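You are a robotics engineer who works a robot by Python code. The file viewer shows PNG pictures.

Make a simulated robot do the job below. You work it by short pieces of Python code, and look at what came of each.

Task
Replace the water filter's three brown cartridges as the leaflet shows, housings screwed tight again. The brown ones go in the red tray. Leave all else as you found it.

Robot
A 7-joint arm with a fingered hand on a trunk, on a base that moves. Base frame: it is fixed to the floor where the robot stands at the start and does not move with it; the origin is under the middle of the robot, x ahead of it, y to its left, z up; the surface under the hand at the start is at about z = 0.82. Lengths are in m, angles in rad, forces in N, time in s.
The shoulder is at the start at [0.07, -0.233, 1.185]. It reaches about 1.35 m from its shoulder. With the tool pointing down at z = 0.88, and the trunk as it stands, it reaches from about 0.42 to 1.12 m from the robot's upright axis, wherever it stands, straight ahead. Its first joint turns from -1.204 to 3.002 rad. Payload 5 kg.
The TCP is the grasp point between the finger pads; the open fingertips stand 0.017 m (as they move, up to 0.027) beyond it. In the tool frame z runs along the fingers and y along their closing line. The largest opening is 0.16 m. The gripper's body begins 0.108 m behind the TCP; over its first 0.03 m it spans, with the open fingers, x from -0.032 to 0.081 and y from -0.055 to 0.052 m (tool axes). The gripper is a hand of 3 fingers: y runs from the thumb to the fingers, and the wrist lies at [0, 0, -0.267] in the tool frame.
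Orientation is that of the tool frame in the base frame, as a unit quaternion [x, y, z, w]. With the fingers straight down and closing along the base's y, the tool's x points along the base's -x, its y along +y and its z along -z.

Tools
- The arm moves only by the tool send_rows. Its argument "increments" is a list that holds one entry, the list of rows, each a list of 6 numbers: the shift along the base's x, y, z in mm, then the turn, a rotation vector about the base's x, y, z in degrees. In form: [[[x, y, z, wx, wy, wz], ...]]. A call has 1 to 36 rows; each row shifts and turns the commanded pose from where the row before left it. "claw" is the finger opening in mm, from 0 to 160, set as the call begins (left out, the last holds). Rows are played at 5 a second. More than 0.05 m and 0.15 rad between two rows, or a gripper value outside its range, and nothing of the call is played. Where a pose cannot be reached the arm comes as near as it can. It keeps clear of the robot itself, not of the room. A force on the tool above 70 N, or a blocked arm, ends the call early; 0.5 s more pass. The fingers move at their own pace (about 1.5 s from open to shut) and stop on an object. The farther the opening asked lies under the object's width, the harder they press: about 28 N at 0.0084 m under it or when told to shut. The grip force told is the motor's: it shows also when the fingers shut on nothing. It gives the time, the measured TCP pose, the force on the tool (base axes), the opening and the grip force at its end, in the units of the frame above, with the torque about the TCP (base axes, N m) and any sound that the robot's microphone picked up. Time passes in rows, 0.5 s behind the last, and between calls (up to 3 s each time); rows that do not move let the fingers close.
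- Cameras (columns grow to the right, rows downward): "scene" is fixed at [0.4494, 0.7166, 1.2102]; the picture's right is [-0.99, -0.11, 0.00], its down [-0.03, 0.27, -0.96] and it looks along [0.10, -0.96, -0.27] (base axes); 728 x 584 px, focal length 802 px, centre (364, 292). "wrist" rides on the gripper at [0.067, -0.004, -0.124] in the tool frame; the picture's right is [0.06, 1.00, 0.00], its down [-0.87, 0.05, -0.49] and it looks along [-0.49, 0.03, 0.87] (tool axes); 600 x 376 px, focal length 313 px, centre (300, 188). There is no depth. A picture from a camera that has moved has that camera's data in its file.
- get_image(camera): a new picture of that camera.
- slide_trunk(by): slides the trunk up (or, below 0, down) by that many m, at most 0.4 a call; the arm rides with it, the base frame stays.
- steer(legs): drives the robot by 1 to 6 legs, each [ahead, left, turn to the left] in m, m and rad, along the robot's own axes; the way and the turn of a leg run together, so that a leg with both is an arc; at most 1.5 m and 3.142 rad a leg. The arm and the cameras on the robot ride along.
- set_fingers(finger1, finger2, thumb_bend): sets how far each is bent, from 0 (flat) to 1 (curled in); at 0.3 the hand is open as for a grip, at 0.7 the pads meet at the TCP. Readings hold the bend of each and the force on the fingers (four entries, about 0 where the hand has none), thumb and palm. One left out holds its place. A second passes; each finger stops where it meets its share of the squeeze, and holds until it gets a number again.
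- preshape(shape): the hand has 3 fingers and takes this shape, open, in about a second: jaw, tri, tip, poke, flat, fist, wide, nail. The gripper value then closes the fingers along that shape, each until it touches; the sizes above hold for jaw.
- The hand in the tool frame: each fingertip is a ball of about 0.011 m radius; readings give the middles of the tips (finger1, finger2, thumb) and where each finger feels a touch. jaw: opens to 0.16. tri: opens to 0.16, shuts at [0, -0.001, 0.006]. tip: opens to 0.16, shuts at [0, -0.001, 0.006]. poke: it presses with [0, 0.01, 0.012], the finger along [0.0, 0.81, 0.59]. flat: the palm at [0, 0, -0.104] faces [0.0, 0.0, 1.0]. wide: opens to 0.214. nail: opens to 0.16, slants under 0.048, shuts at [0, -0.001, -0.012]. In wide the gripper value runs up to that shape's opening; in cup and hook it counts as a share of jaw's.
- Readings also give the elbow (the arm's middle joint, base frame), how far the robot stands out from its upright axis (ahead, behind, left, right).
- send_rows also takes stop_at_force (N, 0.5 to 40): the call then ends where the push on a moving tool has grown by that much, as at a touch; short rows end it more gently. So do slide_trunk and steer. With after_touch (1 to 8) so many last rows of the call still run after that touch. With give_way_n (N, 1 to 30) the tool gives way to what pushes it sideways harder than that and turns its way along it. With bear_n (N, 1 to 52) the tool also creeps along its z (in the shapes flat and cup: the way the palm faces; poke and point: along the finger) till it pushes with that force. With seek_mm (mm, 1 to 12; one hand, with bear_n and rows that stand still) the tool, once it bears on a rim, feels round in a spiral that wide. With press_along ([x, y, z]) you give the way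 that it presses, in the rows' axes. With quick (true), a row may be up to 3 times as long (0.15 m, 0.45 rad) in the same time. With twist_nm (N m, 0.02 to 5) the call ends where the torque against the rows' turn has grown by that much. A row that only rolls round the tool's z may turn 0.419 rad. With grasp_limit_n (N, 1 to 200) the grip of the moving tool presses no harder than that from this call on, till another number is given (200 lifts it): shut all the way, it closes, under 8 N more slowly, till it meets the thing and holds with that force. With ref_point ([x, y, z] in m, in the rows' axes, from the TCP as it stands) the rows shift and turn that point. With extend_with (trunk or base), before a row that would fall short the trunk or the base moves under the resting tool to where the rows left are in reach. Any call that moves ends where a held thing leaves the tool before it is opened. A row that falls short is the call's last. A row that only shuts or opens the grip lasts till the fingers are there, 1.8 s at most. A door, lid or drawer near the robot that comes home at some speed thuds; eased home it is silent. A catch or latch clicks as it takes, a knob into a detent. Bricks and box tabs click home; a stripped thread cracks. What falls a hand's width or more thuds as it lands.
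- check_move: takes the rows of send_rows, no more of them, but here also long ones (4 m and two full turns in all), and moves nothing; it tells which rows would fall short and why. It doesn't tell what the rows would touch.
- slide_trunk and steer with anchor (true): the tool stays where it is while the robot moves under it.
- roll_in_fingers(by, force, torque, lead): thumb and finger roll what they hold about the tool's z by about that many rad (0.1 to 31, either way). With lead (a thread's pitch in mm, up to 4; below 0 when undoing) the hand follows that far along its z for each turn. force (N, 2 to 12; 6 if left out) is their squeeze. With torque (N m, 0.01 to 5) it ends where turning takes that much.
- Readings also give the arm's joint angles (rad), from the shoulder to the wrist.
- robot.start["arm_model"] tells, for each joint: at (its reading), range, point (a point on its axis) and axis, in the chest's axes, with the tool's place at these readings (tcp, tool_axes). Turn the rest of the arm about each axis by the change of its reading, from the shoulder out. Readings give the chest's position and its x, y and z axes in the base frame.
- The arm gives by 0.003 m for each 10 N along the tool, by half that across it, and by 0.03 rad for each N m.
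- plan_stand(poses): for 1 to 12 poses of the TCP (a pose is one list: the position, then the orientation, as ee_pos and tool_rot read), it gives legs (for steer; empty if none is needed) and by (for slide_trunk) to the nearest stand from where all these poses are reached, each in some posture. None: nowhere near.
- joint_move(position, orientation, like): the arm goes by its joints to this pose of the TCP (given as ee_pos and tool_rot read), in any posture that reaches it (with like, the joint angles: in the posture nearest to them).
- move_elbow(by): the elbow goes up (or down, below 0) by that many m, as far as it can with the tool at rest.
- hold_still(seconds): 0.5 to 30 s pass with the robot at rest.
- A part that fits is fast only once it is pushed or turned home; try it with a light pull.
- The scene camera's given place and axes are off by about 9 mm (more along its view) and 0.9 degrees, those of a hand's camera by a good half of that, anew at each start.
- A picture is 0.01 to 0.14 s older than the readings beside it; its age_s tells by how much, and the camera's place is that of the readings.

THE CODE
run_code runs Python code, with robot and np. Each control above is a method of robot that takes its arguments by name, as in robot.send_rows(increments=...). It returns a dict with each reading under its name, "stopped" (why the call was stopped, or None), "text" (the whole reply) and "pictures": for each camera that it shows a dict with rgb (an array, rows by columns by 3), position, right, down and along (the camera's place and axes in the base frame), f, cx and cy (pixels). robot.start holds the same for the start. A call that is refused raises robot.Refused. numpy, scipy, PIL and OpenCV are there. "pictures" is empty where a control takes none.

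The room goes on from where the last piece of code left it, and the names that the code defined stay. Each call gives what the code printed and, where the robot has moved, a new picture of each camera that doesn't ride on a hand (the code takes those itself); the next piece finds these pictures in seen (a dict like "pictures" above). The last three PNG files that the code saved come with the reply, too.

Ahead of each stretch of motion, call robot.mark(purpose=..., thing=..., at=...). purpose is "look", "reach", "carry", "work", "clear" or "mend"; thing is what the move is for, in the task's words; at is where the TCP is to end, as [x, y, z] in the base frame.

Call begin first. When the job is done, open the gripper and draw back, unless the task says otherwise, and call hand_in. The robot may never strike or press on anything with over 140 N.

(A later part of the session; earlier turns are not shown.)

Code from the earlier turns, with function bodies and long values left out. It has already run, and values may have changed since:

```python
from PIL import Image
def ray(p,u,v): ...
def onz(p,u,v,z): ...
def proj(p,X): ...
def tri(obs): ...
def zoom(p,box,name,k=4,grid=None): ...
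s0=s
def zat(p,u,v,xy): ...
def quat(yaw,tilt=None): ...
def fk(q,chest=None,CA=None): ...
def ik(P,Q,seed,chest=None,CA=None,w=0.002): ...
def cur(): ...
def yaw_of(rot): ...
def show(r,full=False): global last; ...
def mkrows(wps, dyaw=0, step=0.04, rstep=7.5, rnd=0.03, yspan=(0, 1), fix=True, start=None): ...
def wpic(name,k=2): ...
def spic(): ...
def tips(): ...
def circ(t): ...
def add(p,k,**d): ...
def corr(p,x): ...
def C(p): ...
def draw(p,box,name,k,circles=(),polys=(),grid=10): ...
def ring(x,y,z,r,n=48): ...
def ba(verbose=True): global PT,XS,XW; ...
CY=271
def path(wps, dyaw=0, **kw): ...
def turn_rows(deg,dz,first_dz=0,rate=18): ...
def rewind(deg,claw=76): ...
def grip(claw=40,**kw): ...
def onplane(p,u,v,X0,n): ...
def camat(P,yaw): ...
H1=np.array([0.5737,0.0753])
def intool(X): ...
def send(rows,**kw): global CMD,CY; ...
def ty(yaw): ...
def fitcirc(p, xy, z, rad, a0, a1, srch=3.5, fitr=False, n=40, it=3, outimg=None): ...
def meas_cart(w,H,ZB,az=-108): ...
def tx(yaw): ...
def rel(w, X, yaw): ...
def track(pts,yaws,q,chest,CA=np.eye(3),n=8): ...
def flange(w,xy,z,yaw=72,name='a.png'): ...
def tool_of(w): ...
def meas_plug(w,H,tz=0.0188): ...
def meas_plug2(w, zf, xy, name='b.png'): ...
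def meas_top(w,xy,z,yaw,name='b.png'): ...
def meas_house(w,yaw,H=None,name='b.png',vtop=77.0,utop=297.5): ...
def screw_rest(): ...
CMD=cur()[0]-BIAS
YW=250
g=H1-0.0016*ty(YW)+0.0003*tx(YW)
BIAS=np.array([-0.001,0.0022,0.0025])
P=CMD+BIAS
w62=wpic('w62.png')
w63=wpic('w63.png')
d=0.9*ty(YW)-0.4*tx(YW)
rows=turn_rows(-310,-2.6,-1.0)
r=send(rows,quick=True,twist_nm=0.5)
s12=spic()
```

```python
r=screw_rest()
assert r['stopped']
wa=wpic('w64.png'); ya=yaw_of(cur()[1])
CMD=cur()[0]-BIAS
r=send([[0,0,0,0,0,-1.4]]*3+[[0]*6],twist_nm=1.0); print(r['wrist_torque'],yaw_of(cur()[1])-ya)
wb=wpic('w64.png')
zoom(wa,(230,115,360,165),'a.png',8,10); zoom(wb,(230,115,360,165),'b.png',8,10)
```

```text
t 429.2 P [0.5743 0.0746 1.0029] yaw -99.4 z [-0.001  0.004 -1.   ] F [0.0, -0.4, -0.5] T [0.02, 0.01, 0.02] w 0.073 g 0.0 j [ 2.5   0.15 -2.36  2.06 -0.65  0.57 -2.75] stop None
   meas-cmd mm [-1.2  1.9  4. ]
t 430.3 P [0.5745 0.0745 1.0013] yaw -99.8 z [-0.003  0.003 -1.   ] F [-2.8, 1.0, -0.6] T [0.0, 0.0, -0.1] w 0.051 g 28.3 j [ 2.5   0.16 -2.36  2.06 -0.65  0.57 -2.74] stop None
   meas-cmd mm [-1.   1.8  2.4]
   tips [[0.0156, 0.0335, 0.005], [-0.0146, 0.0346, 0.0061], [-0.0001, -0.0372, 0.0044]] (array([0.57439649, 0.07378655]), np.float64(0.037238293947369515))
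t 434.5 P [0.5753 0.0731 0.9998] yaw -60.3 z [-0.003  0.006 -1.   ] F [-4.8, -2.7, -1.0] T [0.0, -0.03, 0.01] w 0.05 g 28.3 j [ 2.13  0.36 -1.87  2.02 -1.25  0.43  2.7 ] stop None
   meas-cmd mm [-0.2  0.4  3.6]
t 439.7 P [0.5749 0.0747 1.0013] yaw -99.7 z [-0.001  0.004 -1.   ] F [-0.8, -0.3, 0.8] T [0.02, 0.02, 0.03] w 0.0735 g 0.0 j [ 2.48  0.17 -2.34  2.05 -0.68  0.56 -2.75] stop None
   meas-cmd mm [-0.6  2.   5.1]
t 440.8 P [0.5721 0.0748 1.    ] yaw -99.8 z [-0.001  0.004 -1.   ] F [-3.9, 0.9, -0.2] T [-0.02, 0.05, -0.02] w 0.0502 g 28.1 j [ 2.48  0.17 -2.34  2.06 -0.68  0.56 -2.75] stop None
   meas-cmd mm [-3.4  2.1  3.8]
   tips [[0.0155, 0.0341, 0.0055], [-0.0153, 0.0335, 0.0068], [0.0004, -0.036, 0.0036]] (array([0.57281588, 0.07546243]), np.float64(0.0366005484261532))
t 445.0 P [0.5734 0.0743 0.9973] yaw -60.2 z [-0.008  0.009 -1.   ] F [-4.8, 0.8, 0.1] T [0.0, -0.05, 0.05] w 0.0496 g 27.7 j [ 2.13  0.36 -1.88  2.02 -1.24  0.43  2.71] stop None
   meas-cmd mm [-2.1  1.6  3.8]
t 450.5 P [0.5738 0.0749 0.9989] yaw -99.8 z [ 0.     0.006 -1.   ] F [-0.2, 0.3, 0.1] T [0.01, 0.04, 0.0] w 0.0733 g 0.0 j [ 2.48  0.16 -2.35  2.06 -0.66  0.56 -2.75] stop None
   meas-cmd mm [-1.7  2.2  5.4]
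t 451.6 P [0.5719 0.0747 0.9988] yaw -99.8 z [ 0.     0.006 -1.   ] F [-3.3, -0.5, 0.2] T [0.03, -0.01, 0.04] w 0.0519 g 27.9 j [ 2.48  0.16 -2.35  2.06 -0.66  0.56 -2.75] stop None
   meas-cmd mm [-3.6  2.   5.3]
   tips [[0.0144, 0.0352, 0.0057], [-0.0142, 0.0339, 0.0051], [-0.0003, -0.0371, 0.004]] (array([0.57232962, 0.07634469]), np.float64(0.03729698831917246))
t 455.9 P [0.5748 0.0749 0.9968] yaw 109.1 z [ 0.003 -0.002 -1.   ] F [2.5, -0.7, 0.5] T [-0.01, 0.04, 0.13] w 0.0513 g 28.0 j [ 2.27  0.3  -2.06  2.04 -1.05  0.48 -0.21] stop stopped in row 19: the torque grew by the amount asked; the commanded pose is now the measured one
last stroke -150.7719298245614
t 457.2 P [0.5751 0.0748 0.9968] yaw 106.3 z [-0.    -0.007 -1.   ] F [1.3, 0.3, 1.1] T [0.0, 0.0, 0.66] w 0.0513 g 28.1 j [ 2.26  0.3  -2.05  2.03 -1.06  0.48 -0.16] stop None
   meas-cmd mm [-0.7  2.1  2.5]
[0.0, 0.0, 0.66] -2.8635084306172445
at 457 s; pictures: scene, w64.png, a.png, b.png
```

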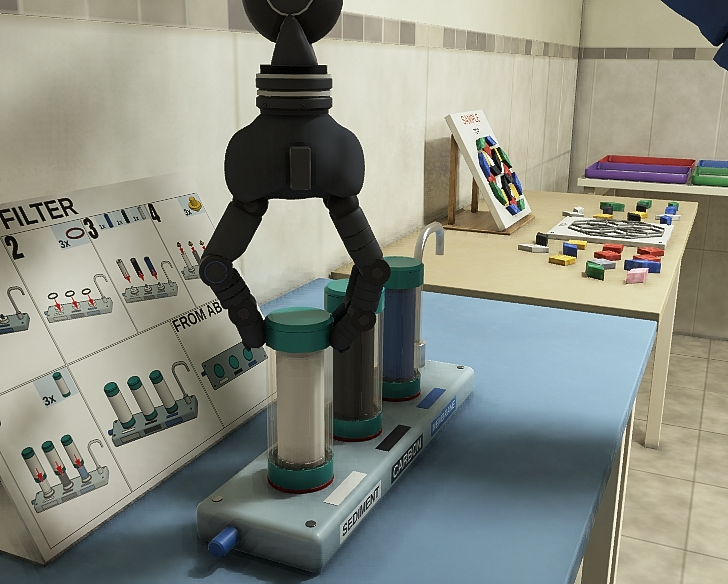

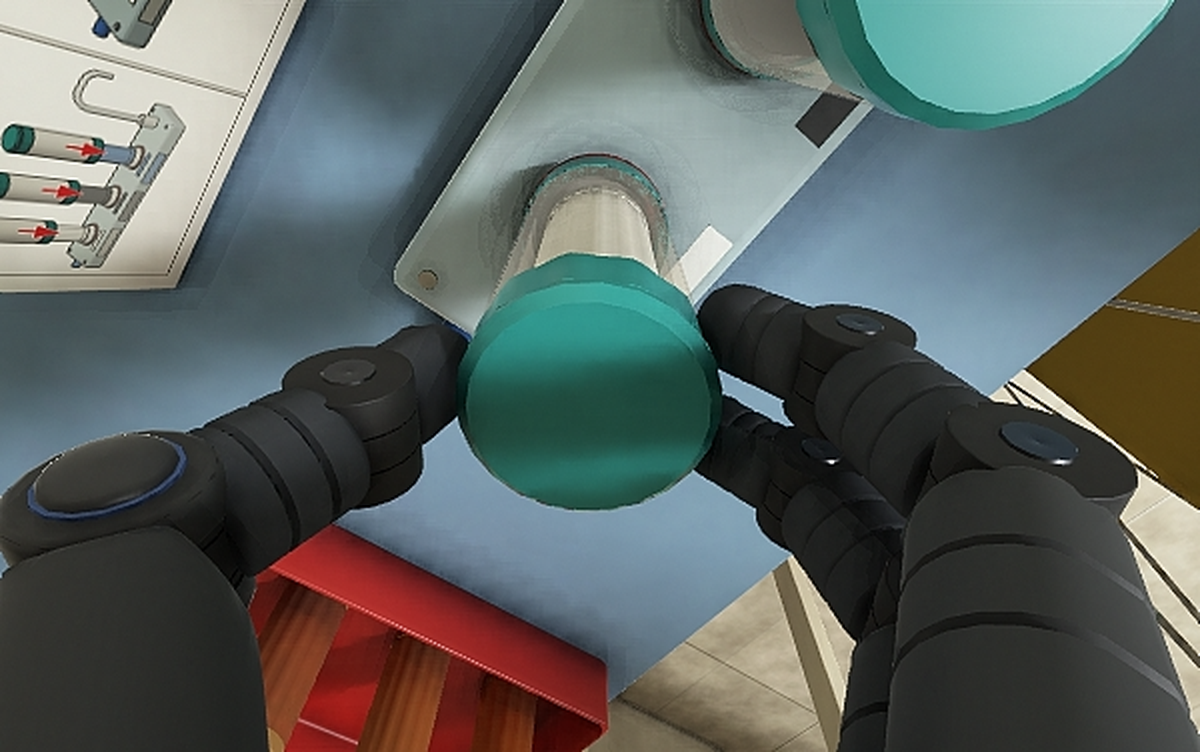

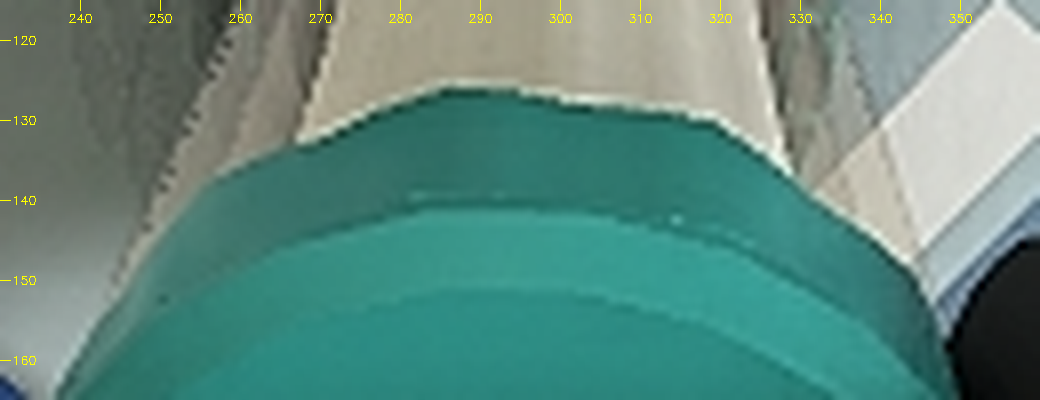

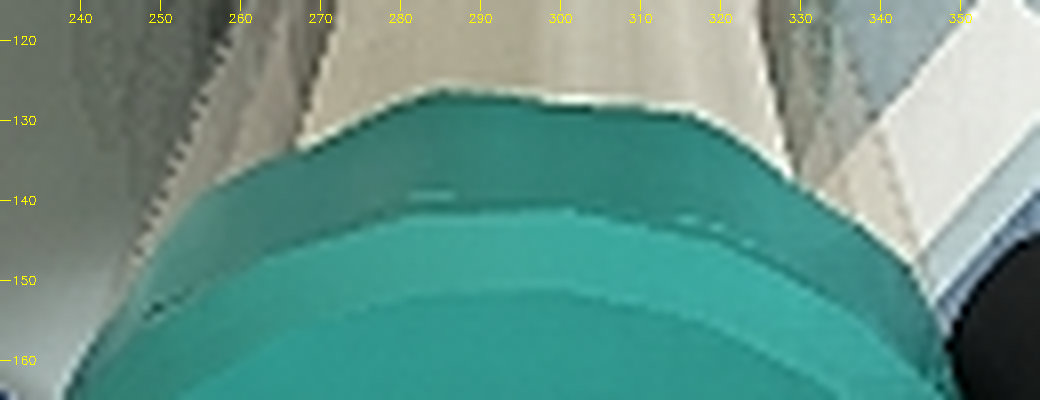

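```python
robot.mark(purpose='clear',thing='sediment housing',at=[0.565,0.11,1.15])
r=send([[0]*6,[0,0,14,0,0,0],[0,0,32,0,0,0],[-3,10,40,0,0,0],[-4,15,40,0,0,0],[-3,10,25,0,0,0]],claw=78)
wf=wpic('wf.png')
sf=spic()
box=(180,210,490,584)
a=Image.new('RGB',(310*2*2+10,374*2))
a.paste(Image.fromarray(s0['rgb']).crop(box).resize((620,748),Image.LANCZOS),(0,0));a.paste(Image.fromarray(sf['rgb']).crop(box).resize((620,748),Image.LANCZOS),(630,0));a.save('a.png')
def edge(p,u,v0,v1):
    col=p['rgb'][v0:v1,u-3:u+4].astype(float).mean(1);g=np.linalg.norm(np.diff(col,axis=0),axis=1);k=np.argmax(g);s_=slice(max(k-1,0),k+2)
    return round(v0+(g[s_]*np.arange(len(g))[s_]).sum()/g[s_].sum(),2)
for nm,u,v0,v1 in [('H1 top',298,302,310),('H2 top',354,274,282),('H3 top',397,252,260)]: print(nm,edge(s0,u,v0,v1),edge(sf,u,v0,v1))
```

```text
t 459.7 P [0.5649 0.1094 1.1491] yaw 105.1 z [ 0.001 -0.008 -1.   ] F [0.0, 0.4, -1.1] T [0.01, -0.01, 0.02] w 0.077 g 0.0 j [ 2.44  0.26 -1.96  1.92 -1.15  0.74 -0.19] stop None
   meas-cmd mm [-0.9  1.7  3.8]
H1 top 305.79 305.86
H2 top 274.09 274.09
H3 top 255.06 255.14
at 460 s; pictures: scene, wf.png, a.png
```

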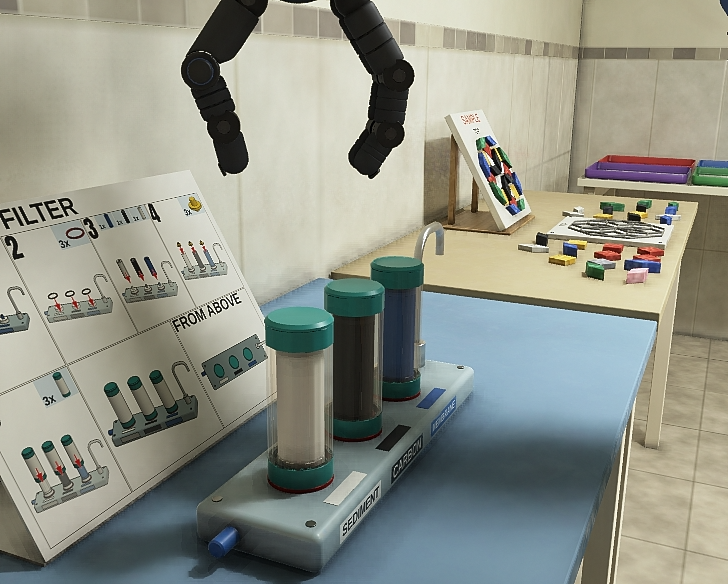

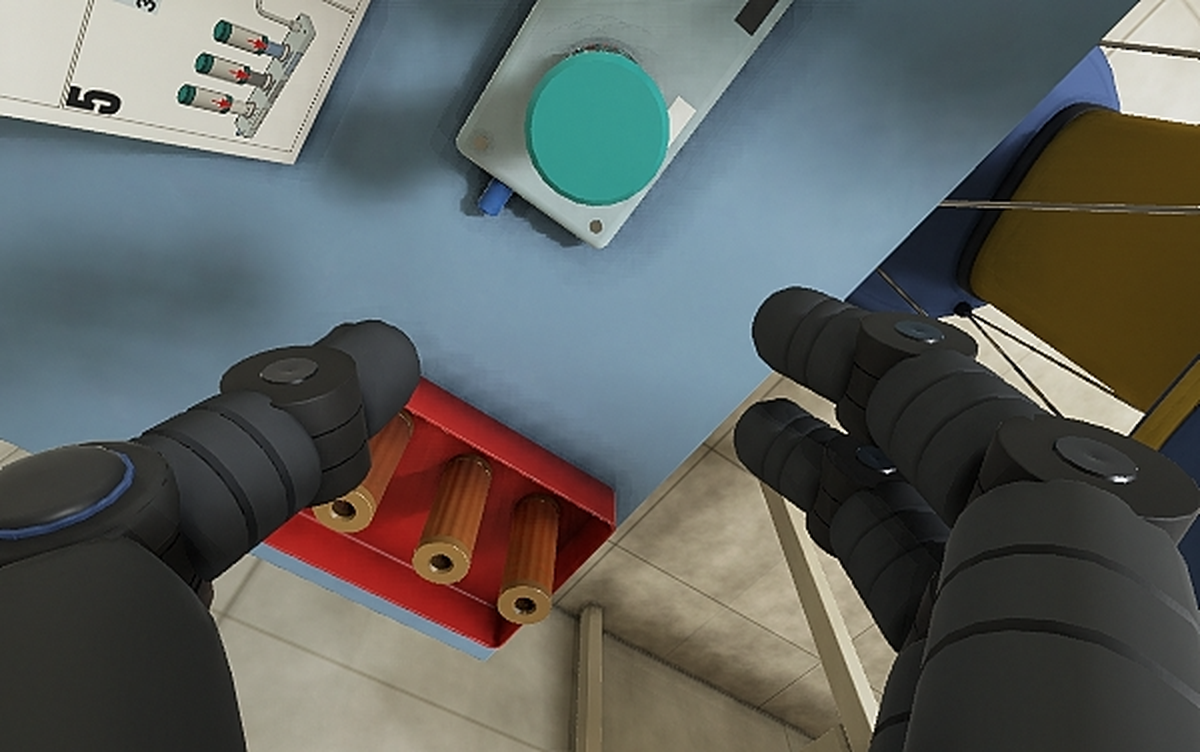

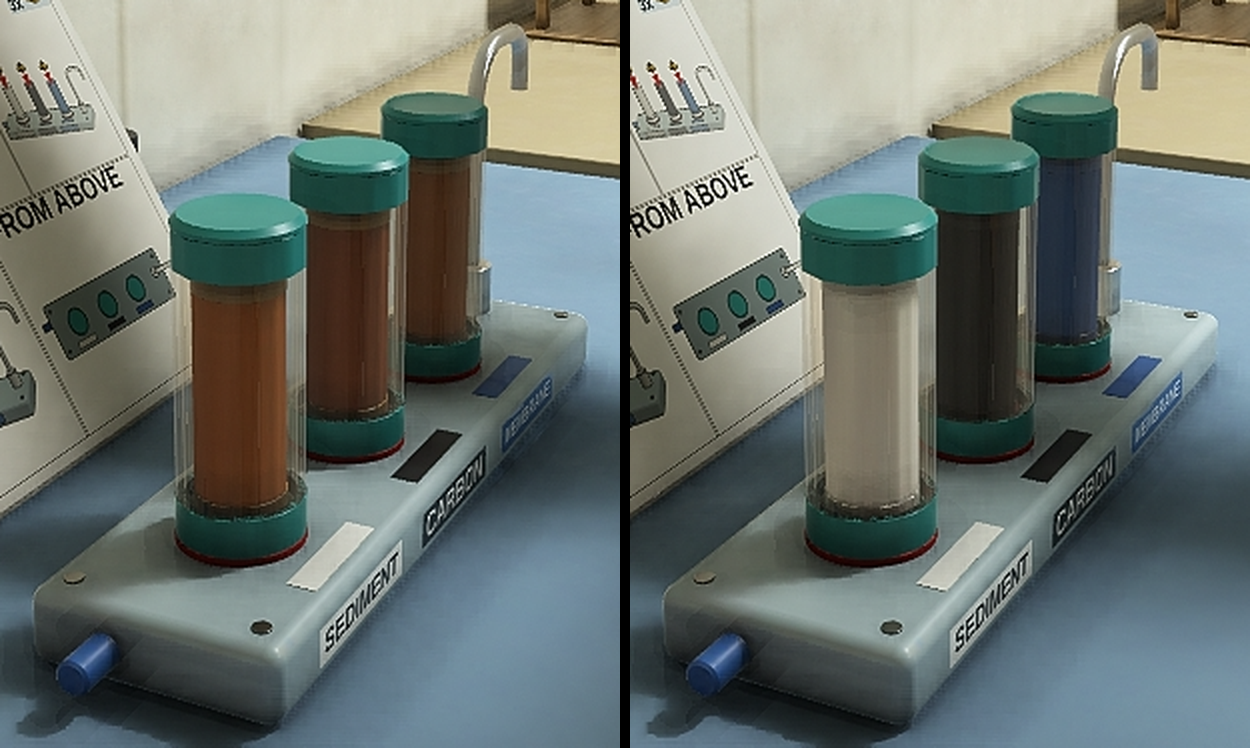

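Request:
hand_in()

```text
Handed in.
```

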